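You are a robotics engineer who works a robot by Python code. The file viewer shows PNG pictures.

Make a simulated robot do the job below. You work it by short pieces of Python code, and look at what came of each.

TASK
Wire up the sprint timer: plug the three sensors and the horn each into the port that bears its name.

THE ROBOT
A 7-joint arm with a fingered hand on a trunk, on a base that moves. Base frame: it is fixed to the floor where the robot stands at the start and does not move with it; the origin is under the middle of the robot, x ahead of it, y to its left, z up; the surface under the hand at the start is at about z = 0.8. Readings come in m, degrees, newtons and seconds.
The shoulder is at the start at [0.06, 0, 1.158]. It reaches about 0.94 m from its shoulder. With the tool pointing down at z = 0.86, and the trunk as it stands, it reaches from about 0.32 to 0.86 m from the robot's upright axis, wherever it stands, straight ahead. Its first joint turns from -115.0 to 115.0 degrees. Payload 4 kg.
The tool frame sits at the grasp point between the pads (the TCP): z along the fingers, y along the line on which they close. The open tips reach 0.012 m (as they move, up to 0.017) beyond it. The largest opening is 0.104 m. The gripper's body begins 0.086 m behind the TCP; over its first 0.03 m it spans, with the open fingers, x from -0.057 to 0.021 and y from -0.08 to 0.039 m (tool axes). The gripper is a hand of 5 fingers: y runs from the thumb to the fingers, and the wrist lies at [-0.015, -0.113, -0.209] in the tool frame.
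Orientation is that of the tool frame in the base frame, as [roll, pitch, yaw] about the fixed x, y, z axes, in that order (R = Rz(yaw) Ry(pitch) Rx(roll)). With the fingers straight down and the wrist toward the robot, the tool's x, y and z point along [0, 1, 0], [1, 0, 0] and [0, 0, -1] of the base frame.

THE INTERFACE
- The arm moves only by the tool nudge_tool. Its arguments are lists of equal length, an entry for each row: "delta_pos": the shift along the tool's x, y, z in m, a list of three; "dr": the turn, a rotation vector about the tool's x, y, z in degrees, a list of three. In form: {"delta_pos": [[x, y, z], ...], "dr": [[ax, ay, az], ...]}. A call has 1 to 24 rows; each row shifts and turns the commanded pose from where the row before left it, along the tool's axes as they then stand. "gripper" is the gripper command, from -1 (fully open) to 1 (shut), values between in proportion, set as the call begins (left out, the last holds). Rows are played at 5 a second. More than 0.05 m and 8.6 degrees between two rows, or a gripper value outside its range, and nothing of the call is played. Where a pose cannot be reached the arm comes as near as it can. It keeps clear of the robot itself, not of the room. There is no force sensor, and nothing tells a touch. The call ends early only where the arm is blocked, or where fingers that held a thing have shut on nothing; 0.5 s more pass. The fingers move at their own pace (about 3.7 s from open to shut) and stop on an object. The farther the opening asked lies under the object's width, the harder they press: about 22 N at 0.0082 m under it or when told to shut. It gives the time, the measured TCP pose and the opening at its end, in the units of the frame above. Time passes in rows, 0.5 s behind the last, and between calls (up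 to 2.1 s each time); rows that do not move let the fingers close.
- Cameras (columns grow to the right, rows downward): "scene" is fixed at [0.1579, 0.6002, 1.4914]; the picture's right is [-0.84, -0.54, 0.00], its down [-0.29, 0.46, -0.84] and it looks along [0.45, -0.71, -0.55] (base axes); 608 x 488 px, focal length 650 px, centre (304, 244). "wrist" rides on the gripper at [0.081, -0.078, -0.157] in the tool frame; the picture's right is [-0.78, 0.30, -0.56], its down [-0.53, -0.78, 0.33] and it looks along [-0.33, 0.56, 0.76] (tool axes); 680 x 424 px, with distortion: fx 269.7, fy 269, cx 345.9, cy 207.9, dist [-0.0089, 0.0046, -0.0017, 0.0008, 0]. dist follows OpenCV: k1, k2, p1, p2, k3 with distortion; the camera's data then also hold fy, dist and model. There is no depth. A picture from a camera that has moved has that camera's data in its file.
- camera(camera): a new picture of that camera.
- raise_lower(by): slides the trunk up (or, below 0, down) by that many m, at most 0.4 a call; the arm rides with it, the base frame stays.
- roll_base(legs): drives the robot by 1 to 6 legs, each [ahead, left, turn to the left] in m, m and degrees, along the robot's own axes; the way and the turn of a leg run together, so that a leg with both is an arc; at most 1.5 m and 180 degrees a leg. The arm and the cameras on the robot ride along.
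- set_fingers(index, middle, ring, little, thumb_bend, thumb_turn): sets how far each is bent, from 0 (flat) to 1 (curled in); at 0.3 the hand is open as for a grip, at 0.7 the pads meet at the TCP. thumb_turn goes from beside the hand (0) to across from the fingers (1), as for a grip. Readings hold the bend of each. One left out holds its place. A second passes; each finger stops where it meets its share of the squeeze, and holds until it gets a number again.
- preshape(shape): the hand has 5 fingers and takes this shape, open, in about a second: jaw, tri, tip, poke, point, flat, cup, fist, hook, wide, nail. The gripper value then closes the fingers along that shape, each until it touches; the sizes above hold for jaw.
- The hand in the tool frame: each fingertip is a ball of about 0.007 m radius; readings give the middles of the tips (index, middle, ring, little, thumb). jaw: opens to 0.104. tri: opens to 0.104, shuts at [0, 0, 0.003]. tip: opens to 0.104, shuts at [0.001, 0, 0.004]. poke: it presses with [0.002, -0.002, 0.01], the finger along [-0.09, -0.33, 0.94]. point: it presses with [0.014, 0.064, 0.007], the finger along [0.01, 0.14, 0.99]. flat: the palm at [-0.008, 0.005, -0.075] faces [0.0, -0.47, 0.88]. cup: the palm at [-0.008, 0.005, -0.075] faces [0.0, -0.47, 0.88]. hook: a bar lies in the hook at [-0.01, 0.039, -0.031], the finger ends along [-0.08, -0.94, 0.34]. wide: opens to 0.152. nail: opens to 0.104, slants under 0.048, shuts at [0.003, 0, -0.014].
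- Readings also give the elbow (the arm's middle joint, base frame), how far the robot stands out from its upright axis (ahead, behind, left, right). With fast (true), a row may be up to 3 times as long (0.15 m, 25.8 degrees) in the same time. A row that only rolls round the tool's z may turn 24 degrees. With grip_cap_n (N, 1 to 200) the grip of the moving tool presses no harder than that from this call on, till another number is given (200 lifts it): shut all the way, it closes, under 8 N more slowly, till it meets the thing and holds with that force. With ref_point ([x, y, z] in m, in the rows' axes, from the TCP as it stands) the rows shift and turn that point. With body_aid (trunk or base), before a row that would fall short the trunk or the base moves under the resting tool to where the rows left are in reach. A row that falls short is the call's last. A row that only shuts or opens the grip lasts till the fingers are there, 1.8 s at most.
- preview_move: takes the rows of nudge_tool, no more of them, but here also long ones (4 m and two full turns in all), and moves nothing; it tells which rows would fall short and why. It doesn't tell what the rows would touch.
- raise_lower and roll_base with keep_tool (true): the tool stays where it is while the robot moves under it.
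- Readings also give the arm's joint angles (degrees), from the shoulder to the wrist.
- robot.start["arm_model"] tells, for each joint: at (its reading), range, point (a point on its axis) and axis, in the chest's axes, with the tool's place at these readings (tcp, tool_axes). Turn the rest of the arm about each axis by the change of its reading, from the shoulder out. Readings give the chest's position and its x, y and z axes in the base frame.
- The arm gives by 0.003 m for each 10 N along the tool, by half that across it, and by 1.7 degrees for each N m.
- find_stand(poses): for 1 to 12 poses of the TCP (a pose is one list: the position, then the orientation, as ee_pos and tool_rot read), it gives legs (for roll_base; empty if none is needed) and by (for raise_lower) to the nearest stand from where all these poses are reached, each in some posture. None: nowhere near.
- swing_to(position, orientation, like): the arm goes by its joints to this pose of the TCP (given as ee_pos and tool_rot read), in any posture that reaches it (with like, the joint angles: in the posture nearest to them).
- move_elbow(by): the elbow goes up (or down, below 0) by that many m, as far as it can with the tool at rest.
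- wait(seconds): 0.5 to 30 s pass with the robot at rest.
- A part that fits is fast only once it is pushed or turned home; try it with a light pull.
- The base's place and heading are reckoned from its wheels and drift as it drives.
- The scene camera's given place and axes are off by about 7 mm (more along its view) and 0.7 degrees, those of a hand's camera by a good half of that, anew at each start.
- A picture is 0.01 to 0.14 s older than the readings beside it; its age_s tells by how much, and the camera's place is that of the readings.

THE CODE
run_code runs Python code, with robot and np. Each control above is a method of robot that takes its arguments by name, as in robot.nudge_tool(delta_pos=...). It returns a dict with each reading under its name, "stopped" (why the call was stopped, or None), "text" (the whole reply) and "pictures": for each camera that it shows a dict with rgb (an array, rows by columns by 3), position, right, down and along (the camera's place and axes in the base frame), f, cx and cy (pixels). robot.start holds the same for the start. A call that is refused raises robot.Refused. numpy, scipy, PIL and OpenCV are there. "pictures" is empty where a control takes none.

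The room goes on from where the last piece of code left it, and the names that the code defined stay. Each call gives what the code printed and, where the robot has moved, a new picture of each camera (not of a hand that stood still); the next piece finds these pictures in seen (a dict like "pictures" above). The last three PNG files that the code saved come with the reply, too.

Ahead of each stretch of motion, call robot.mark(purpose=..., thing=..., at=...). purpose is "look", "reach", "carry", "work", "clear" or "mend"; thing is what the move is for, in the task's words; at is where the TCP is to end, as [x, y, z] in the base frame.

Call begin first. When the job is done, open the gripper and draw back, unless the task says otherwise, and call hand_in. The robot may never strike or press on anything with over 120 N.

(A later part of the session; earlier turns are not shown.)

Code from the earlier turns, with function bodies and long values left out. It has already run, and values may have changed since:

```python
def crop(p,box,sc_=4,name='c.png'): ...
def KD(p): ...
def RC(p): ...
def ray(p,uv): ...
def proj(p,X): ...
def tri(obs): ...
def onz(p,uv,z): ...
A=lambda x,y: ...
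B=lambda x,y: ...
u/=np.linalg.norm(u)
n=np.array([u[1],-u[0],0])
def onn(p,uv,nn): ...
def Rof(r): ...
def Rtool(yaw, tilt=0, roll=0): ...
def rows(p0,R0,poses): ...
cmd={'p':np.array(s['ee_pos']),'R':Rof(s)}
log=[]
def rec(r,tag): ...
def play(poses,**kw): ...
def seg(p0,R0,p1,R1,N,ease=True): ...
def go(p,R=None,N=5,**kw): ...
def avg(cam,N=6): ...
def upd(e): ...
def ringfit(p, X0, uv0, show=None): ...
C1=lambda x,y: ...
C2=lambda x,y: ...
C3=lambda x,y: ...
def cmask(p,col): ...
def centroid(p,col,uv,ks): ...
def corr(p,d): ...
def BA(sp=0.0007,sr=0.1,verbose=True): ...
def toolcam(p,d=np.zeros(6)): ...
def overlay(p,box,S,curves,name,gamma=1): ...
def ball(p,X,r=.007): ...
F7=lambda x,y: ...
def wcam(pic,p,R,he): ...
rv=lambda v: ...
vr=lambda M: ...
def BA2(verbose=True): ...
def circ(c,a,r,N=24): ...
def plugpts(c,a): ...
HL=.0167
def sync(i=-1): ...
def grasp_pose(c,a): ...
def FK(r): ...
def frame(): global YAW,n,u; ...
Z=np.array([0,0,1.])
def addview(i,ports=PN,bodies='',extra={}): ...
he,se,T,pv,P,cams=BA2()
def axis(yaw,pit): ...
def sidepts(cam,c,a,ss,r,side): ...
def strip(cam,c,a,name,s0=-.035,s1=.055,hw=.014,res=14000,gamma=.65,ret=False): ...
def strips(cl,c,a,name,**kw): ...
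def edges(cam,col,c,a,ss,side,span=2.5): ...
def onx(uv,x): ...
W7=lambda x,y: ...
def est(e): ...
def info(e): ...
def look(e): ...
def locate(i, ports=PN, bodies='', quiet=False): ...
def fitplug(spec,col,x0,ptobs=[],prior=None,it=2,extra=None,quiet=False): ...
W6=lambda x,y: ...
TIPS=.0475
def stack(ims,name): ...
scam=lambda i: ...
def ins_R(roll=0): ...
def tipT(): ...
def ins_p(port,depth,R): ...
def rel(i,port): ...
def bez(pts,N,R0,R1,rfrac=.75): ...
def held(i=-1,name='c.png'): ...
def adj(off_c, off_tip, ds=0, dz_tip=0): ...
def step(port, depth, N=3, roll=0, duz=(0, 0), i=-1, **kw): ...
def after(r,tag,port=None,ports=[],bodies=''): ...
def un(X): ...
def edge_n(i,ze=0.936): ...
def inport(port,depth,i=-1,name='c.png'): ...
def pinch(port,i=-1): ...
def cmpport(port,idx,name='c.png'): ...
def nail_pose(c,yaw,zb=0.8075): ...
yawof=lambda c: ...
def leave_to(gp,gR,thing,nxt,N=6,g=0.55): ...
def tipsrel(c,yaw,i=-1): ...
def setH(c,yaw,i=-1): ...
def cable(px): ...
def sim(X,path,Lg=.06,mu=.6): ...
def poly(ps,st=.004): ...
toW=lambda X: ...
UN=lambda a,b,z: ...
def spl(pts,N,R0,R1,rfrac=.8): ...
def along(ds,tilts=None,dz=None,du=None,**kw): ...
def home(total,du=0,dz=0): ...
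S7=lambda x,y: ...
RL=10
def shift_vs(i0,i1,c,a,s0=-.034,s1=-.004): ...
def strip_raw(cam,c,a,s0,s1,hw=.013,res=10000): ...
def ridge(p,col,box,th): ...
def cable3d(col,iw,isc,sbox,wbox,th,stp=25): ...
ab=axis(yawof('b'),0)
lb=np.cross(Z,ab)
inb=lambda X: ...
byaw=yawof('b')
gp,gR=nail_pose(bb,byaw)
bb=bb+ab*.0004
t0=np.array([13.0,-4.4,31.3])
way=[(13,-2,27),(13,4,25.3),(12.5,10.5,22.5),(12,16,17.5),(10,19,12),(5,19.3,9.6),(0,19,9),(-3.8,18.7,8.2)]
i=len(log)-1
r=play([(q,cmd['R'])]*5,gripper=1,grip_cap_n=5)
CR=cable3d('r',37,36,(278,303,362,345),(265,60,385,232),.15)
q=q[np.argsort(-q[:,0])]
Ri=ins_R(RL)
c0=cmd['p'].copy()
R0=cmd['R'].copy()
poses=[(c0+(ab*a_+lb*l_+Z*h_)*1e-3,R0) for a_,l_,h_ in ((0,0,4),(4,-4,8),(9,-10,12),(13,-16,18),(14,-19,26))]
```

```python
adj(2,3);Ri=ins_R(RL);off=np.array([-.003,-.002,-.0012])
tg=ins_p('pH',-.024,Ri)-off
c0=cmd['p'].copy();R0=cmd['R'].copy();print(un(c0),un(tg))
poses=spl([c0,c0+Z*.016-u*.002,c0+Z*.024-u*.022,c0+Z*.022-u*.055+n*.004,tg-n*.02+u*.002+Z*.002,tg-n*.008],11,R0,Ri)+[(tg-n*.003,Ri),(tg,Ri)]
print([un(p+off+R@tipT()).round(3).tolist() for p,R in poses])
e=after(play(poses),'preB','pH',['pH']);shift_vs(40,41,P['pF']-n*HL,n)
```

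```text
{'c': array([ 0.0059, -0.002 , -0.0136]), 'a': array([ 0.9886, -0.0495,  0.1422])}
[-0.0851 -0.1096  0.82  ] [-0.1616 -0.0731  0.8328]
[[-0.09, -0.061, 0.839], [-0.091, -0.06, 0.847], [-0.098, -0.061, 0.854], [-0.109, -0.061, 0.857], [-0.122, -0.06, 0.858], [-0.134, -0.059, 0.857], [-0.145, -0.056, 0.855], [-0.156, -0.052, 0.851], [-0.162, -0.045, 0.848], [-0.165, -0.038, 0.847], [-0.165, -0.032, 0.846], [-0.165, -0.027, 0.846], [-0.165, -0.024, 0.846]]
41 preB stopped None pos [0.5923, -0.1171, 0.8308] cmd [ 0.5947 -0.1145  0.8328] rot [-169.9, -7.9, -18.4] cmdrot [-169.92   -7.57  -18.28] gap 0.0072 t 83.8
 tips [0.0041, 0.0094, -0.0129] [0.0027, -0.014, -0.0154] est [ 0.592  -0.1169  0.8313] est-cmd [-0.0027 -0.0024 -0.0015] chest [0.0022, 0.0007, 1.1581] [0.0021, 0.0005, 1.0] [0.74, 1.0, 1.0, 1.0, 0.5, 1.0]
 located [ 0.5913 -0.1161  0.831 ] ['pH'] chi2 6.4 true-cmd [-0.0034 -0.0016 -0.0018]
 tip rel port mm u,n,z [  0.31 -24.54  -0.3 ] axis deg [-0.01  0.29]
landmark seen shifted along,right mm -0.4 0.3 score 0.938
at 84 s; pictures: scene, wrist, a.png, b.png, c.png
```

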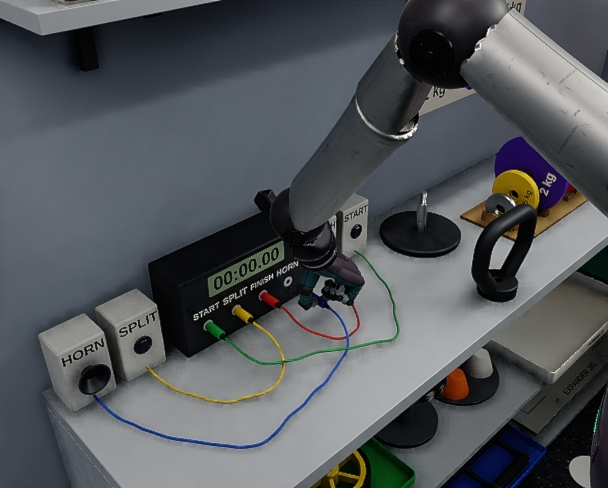

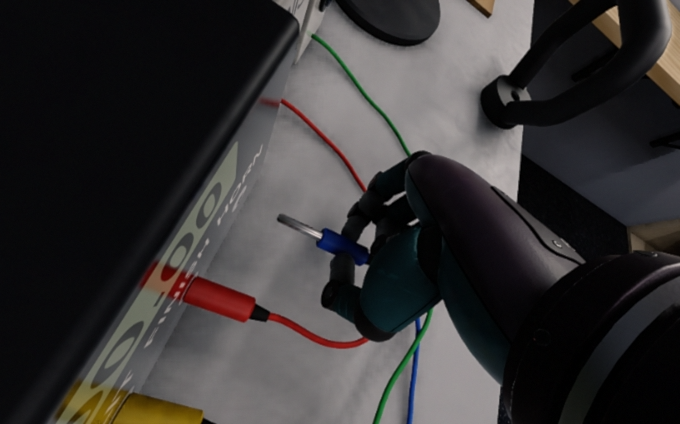

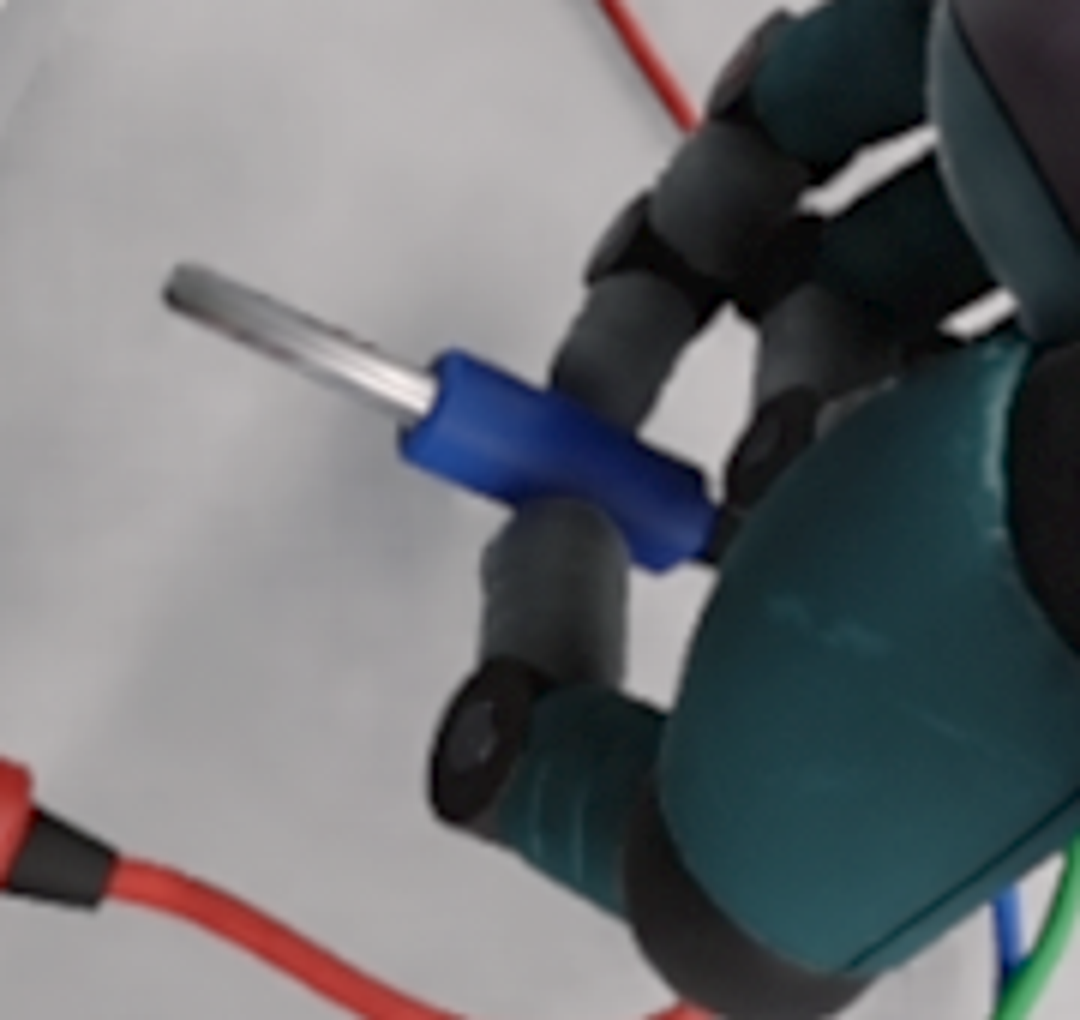

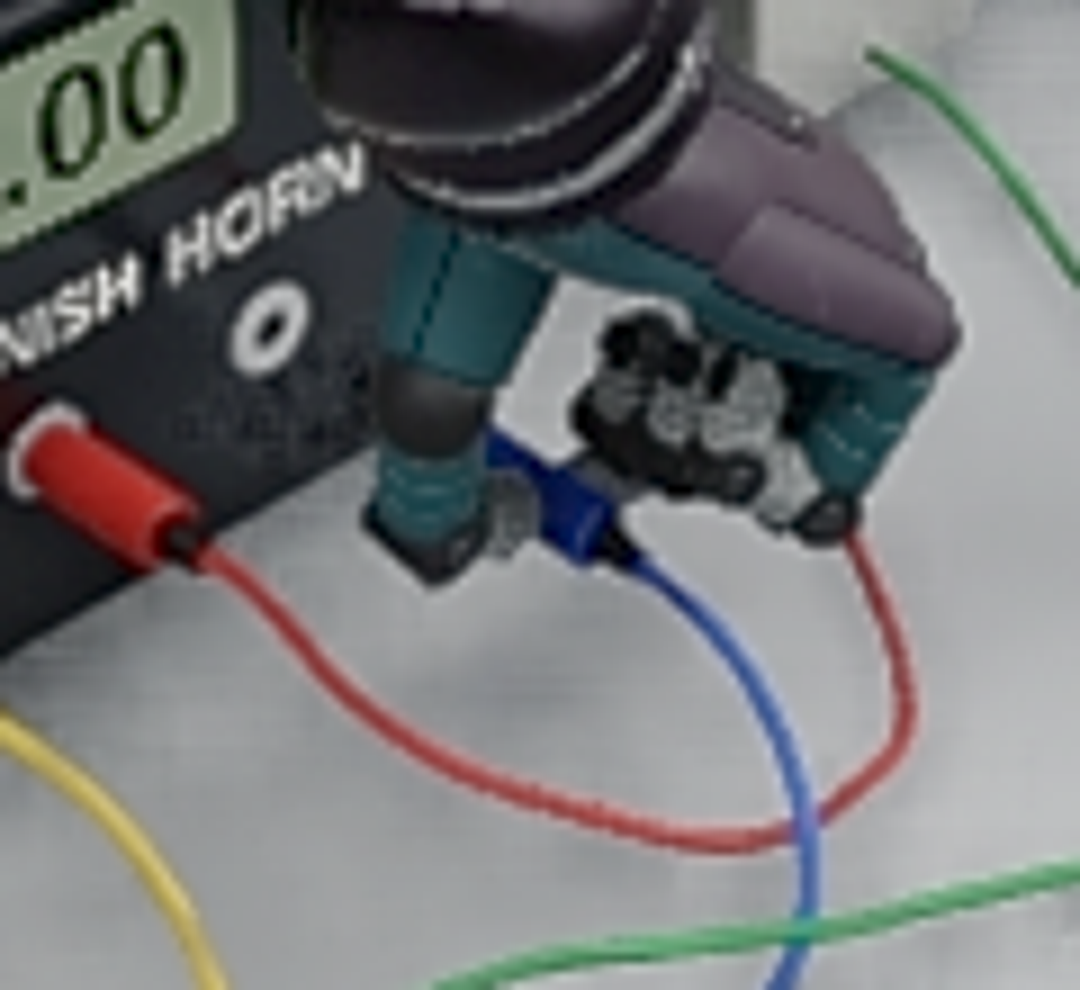

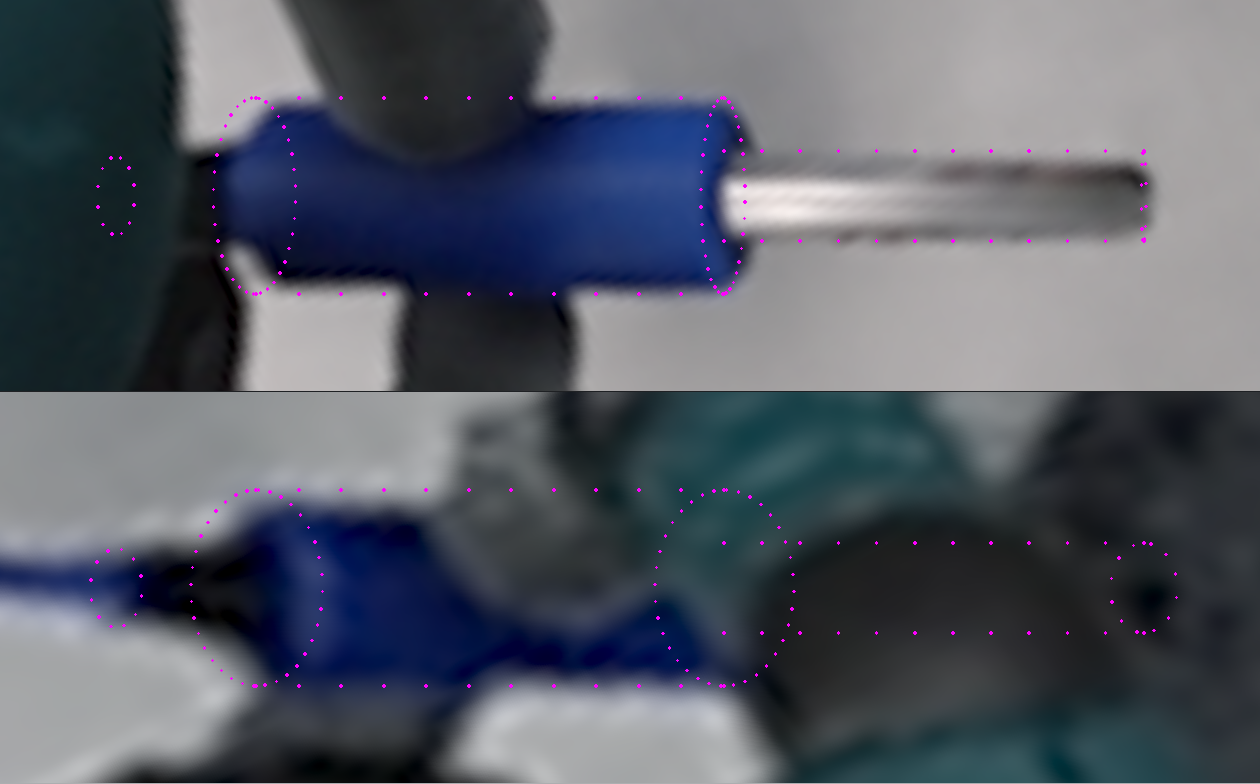

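```python
adj(1,5);rel(-1,'pH')
r=along([.005,.012,.018,.022],du=[.0002,.0003,.0003,.0003],dz=[0,.0001,.0001,.0001])
e=after(r,'nearB','pH');shift_vs(41,42,P['pF']-n*HL,n)
```

```text
{'c': array([ 0.0059, -0.0019, -0.0136]), 'a': array([ 0.9889, -0.0427,  0.1422])}
 tip rel port mm u,n,z [ -0.09 -24.55  -0.37] axis deg [-0.39  0.22]
42 nearB stopped None pos [0.6131, -0.121, 0.8294] cmd [ 0.6161 -0.1196  0.8329] rot [-169.9, -7.9, -18.4] cmdrot [-169.92   -7.57  -18.28] gap 0.0072 t 85.0
 tips [0.0041, 0.0094, -0.0129] [0.0027, -0.014, -0.0154] est [ 0.613  -0.1215  0.8297] est-cmd [-0.0031 -0.002  -0.0032] chest [0.0022, 0.0007, 1.1581] [0.0021, 0.0005, 1.0] [0.74, 1.0, 1.0, 1.0, 0.5, 1.0]
 located [ 0.613  -0.1215  0.8297] [] chi2 0.0 true-cmd [-0.0031 -0.002  -0.0032]
 tip rel port mm u,n,z [-0.13 -2.22 -1.57] axis deg [-0.42  0.33]
landmark seen shifted along,right mm 0.0 0.1 score 0.97
at 85 s; pictures: scene, wrist, a.png, b.png, c.png
```

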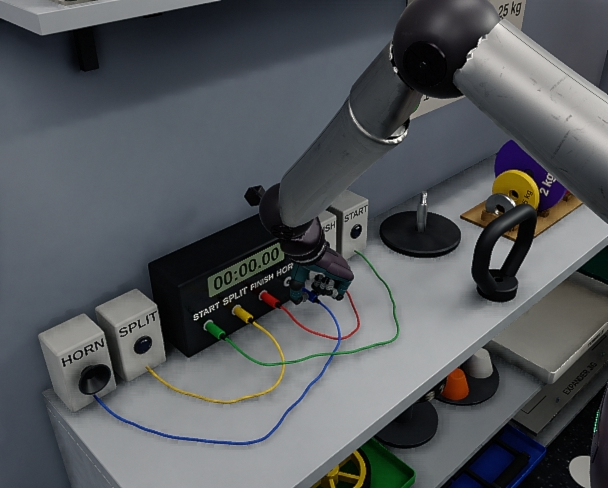

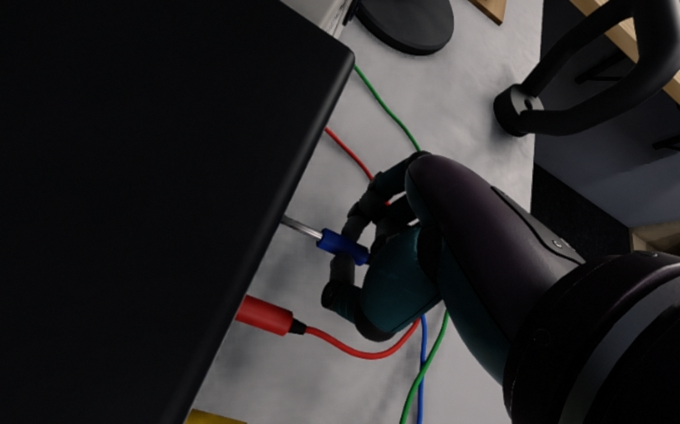

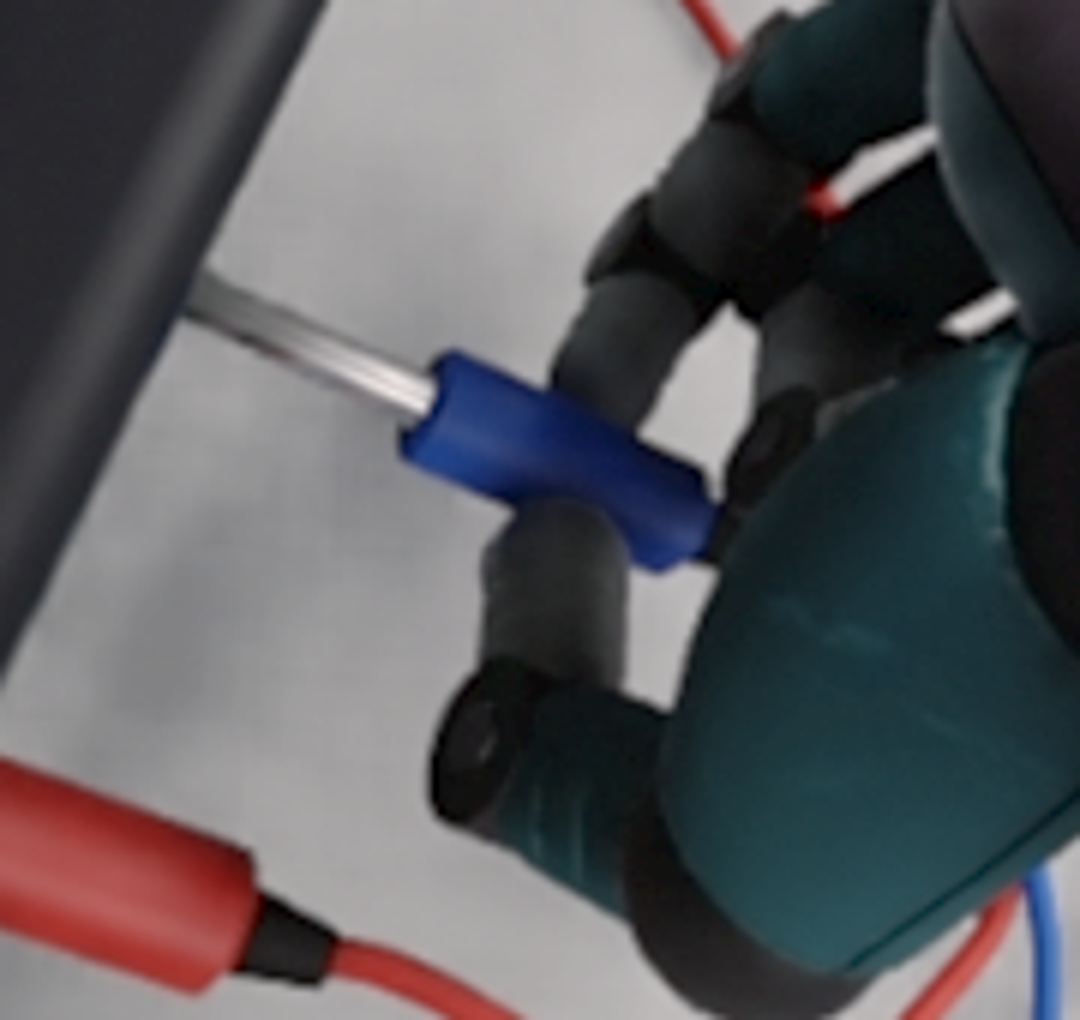

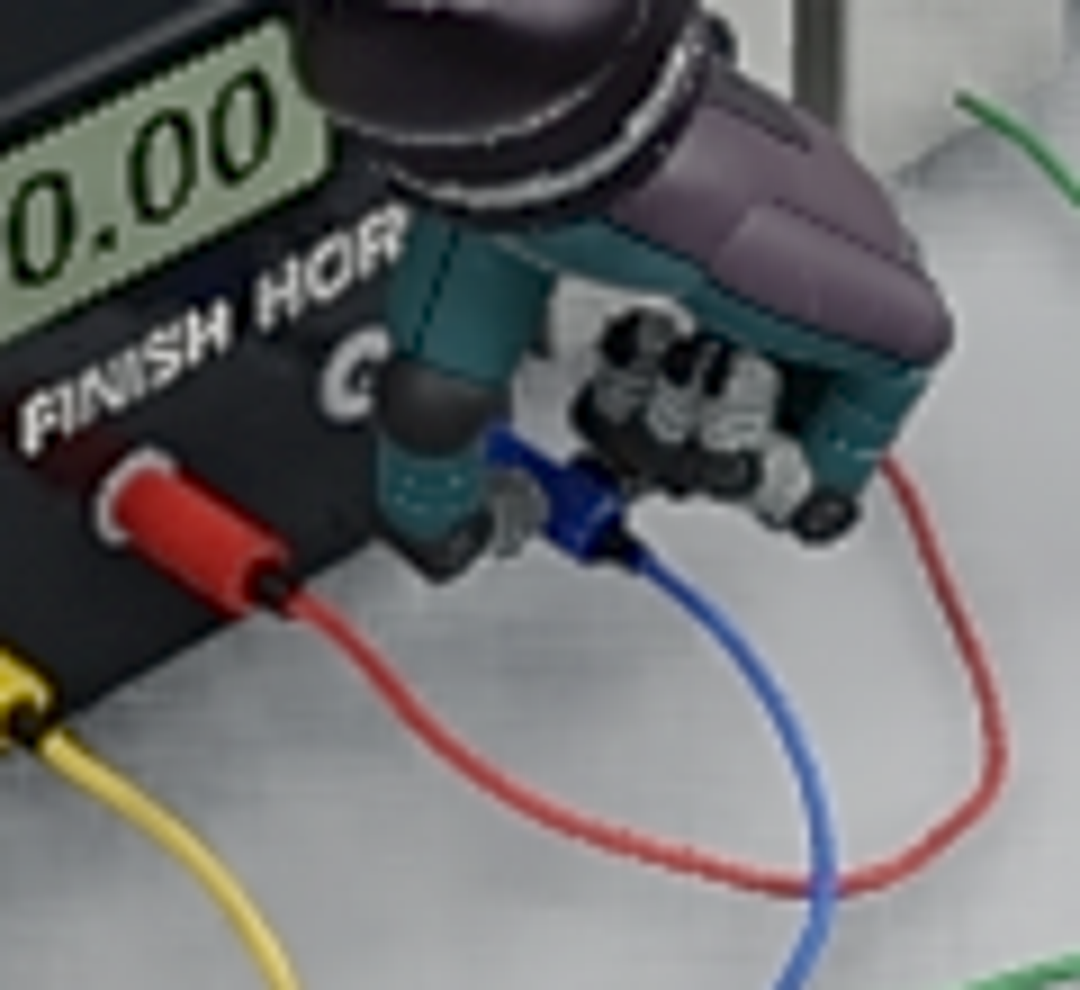

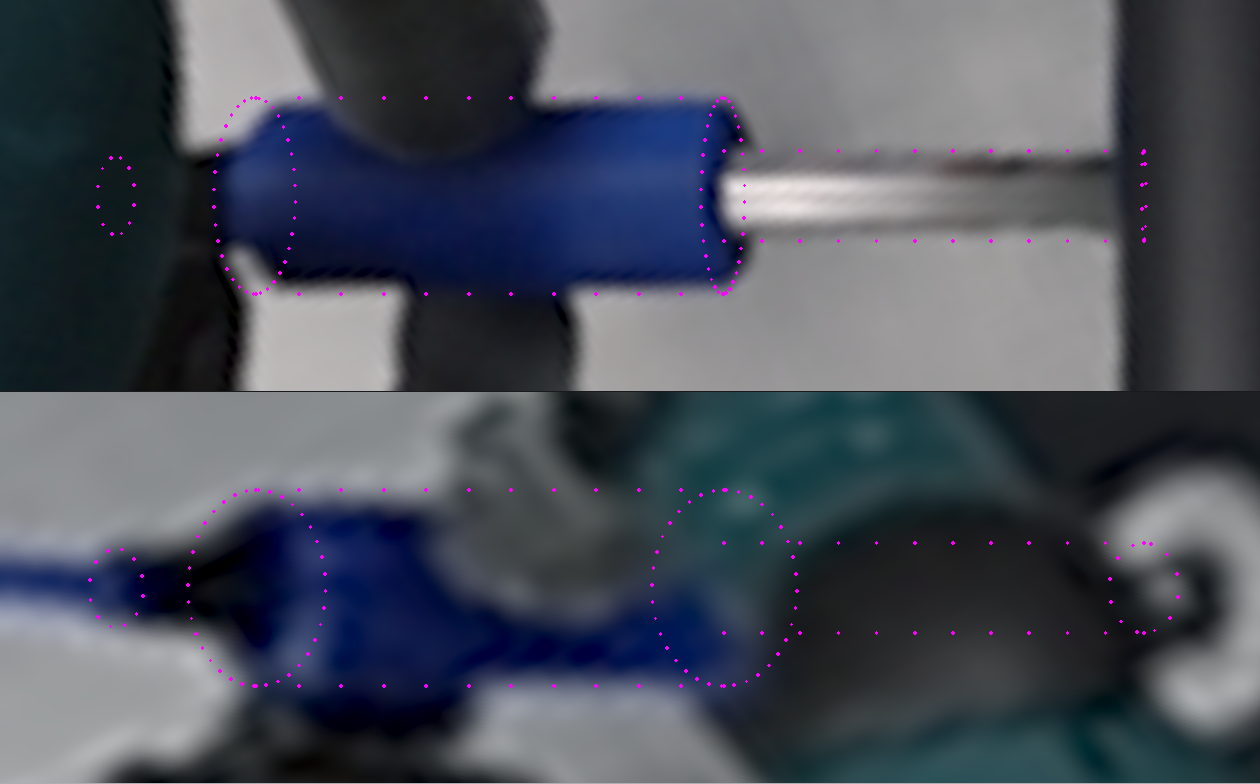

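```python
robot.mark(purpose='work',thing='plug of the horn into the HORN port',at=ins_p('pH',.031,ins_R(RL)).tolist())
e=after(along([.0005,.002,.005,.008],dz=[.001]*4),'inB1','pH')
```

```text
43 inB1 stopped None pos [0.6209, -0.1234, 0.8317] cmd [ 0.6239 -0.1215  0.8339] rot [-169.9, -7.9, -18.4] cmdrot [-169.92   -7.57  -18.28] gap 0.0072 t 86.2
 tips [0.0041, 0.0094, -0.0129] [0.0027, -0.014, -0.0154] est [ 0.6212 -0.1231  0.8317] est-cmd [-0.0027 -0.0016 -0.0022] chest [0.0023, 0.0006, 1.1581] [0.0022, 0.0005, 1.0] [0.74, 1.0, 1.0, 1.0, 0.5, 1.0]
 located [ 0.6212 -0.1231  0.8317] [] chi2 0.0 true-cmd [-0.0027 -0.0016 -0.0022]
 tip rel port mm u,n,z [0.33 6.1  0.37] axis deg [-0.4   0.31]
at 86 s; pictures: scene, wrist, a.png, b.png, c.png
```

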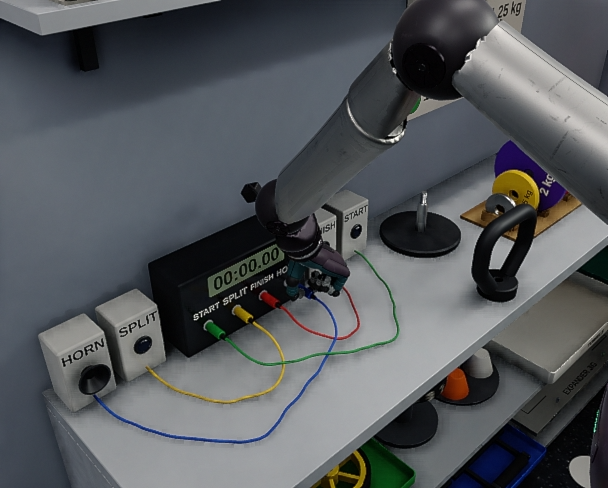

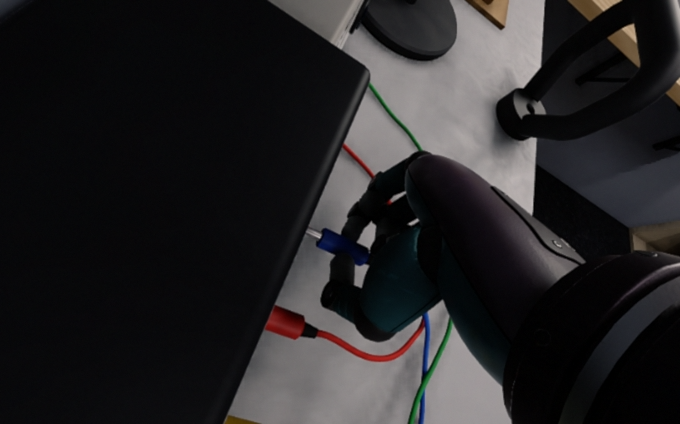

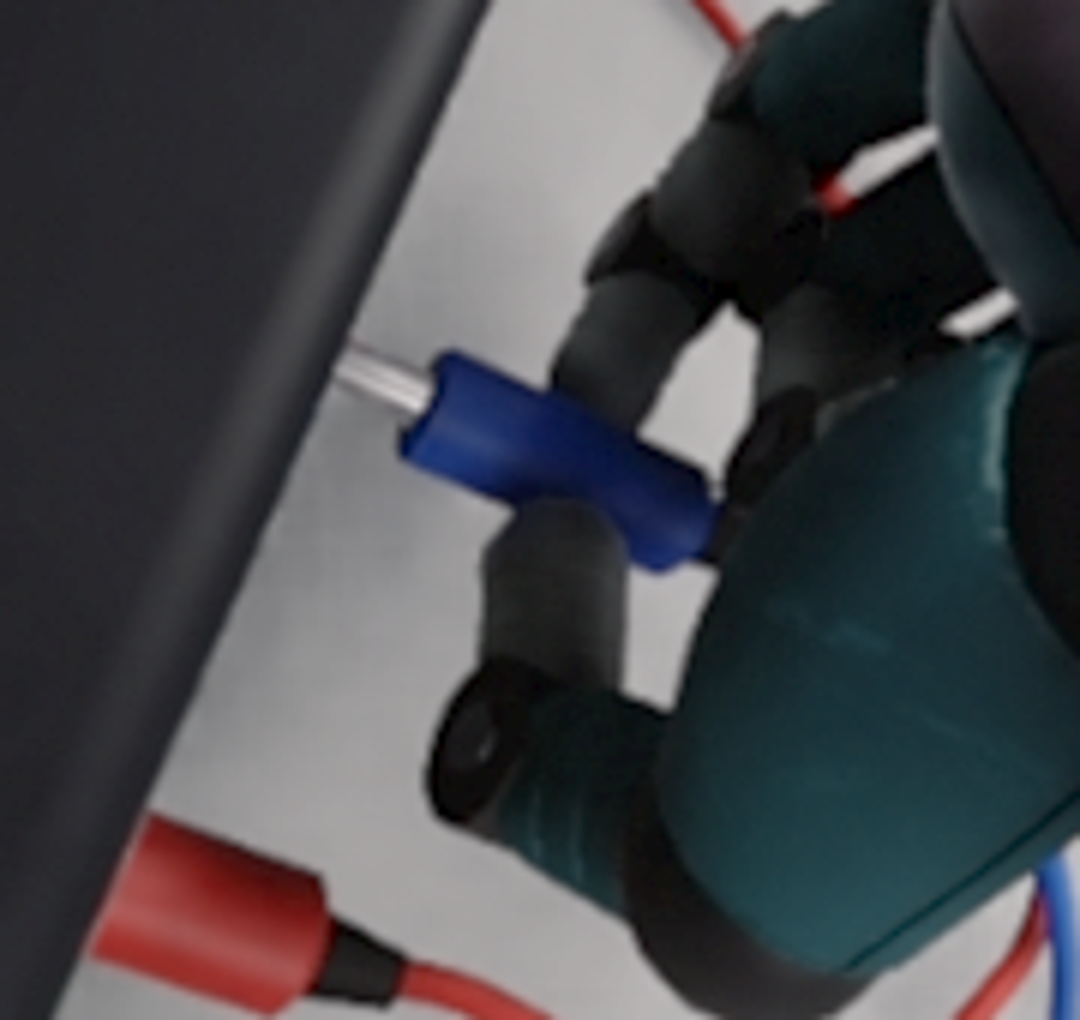

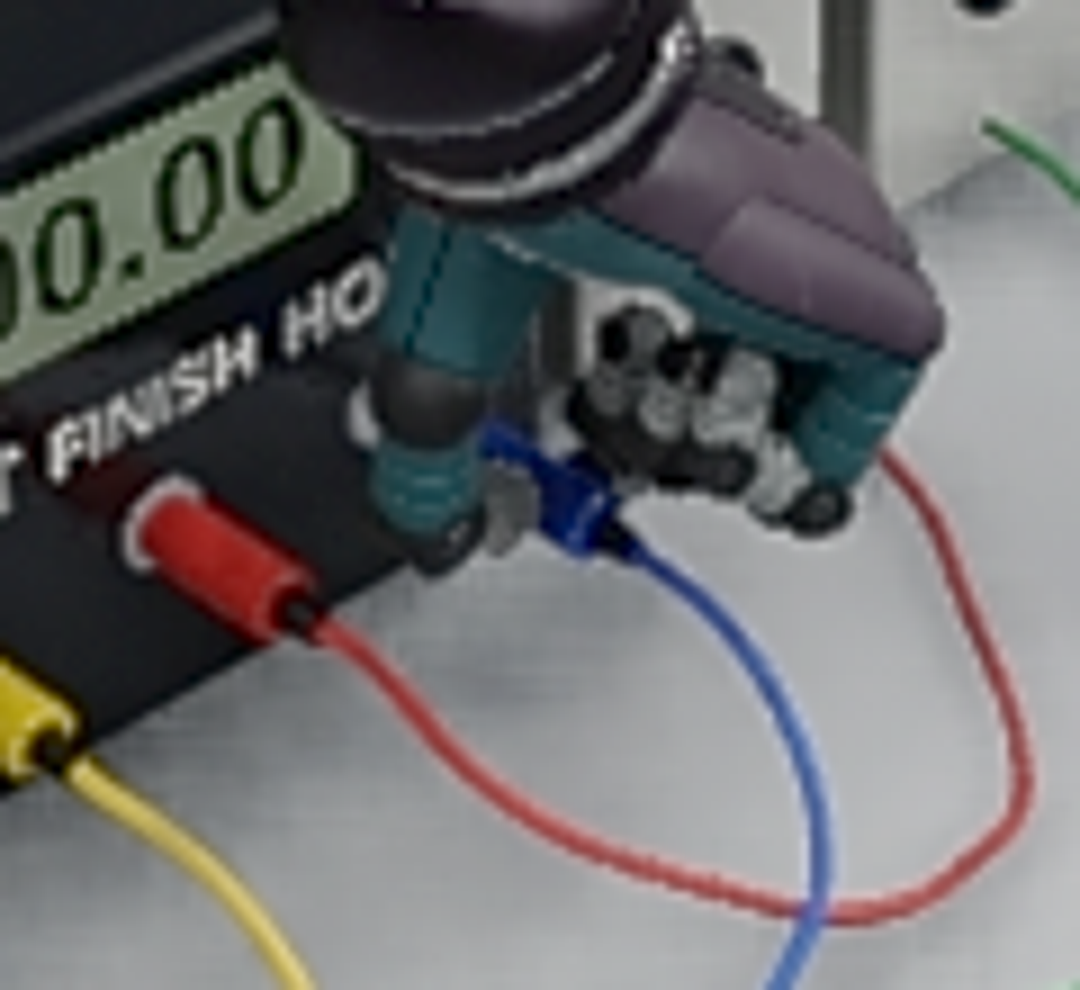

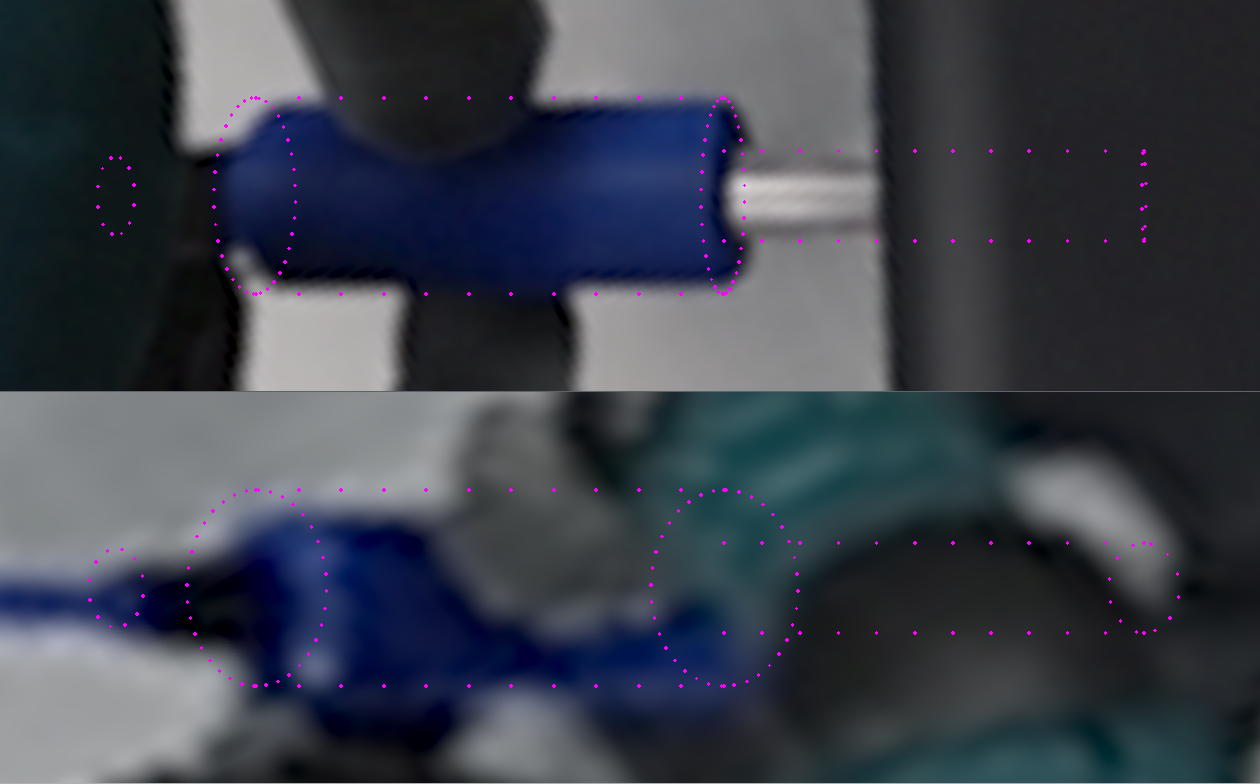

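```python
e=after(home(.031,-.0002,-.0002),'homeB');dn=pinch('pH');inport('pH',TIPS-HL)
```

```text
44 homeB stopped None pos [0.6465, -0.1314, 0.8314] cmd [ 0.6539 -0.1292  0.8337] rot [-169.9, -7.6, -18.6] cmdrot [-169.92   -7.57  -18.28] gap 0.0065 t 89.0
 tips [0.0037, 0.0096, -0.0127] [0.0009, -0.012, -0.0158] est [ 0.6466 -0.131   0.8311] est-cmd [-0.0073 -0.0018 -0.0026] chest [0.001, 0.0015, 1.158] [0.0009, 0.0007, 1.0] [0.75, 1.0, 1.0, 1.0, 0.5, 1.0]
 located [ 0.6466 -0.131   0.8311] [] chi2 0.0 true-cmd [-0.0073 -0.0018 -0.0026]
 pinch rel port [ -1.3 -17.5   0.1]
at 89 s; pictures: scene, wrist, a.png, b.png, c.png
```

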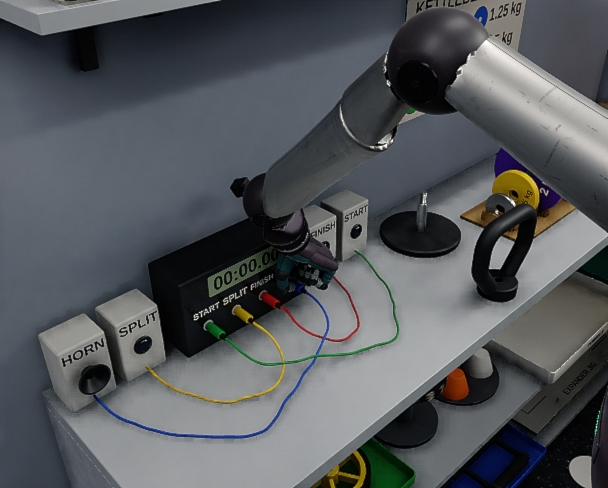

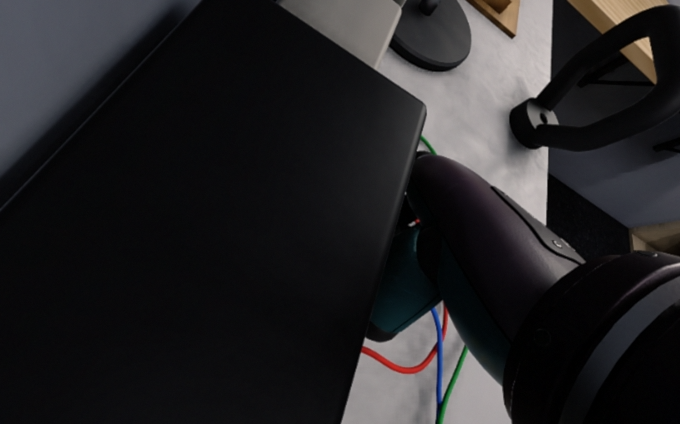

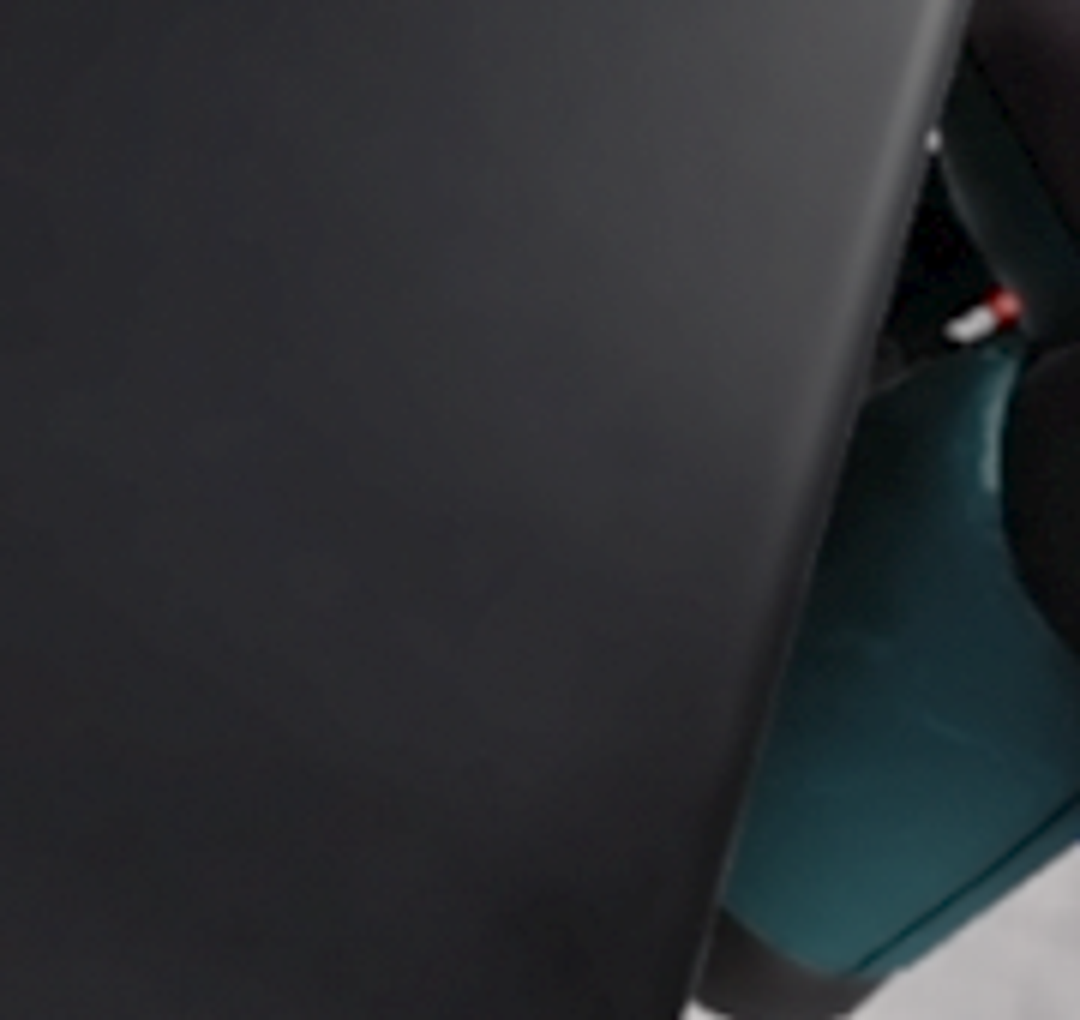

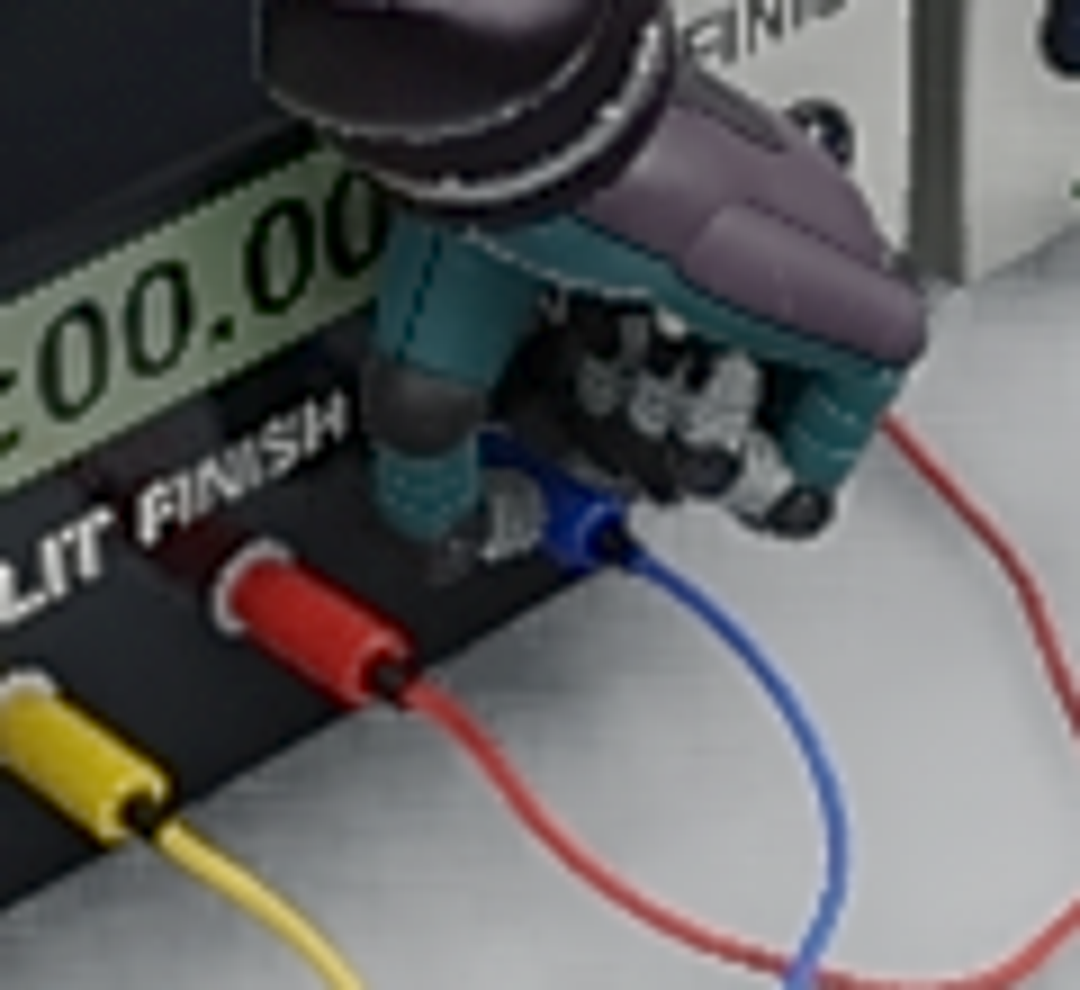

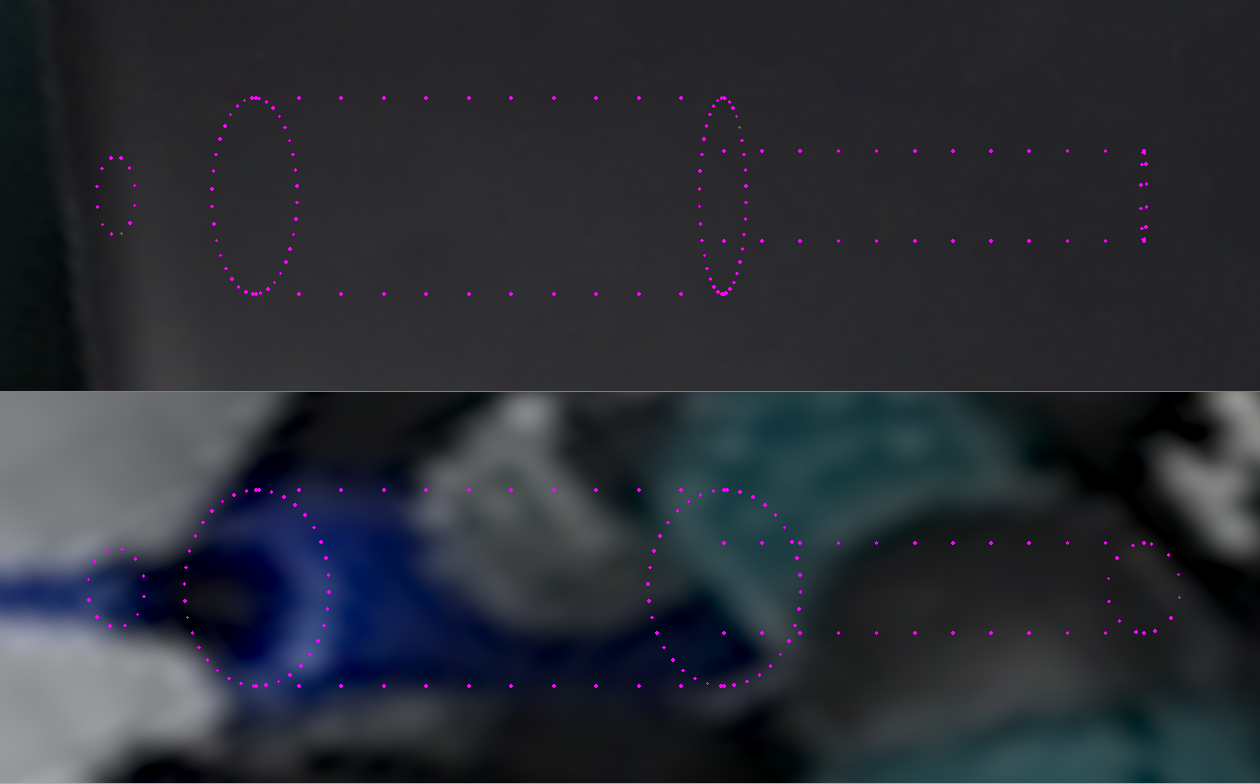

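```python
r=along([.0015,.0015,-.0015,-.0045]);print(r['ee_pos'],r['stopped'])
robot.mark(purpose='work',thing='light pull on the horn plug',at=(cmd['p']-n*.005).tolist())
r=along([-.001,-.003,-.005],grip_cap_n=3)
e=after(r,'pullB');dn=pinch('pH');cmpport('pH',[-2,-1])
```

```text
[0.6458, -0.1301, 0.8318] None
45 pullB stopped None pos [0.643, -0.1284, 0.8337] cmd [ 0.6447 -0.1269  0.8337] rot [-169.7, -8.0, -18.3] cmdrot [-169.92   -7.57  -18.28] gap 0.006 t 91.2
 tips [0.0034, 0.0102, -0.0118] [0.0036, -0.0136, -0.015] est [ 0.6432 -0.1291  0.8331] est-cmd [-0.0015 -0.0022 -0.0006] chest [0.0024, -0.0001, 1.1587] [0.0027, 0.0001, 1.0] [0.74, 1.0, 1.0, 1.0, 0.5, 1.0]
 located [ 0.6432 -0.1291  0.8331] [] chi2 0.0 true-cmd [-0.0015 -0.0022 -0.0006]
 pinch rel port [ -0.3 -21.4   2.2]
at 91 s; pictures: scene, wrist, a.png, b.png, c.png
```

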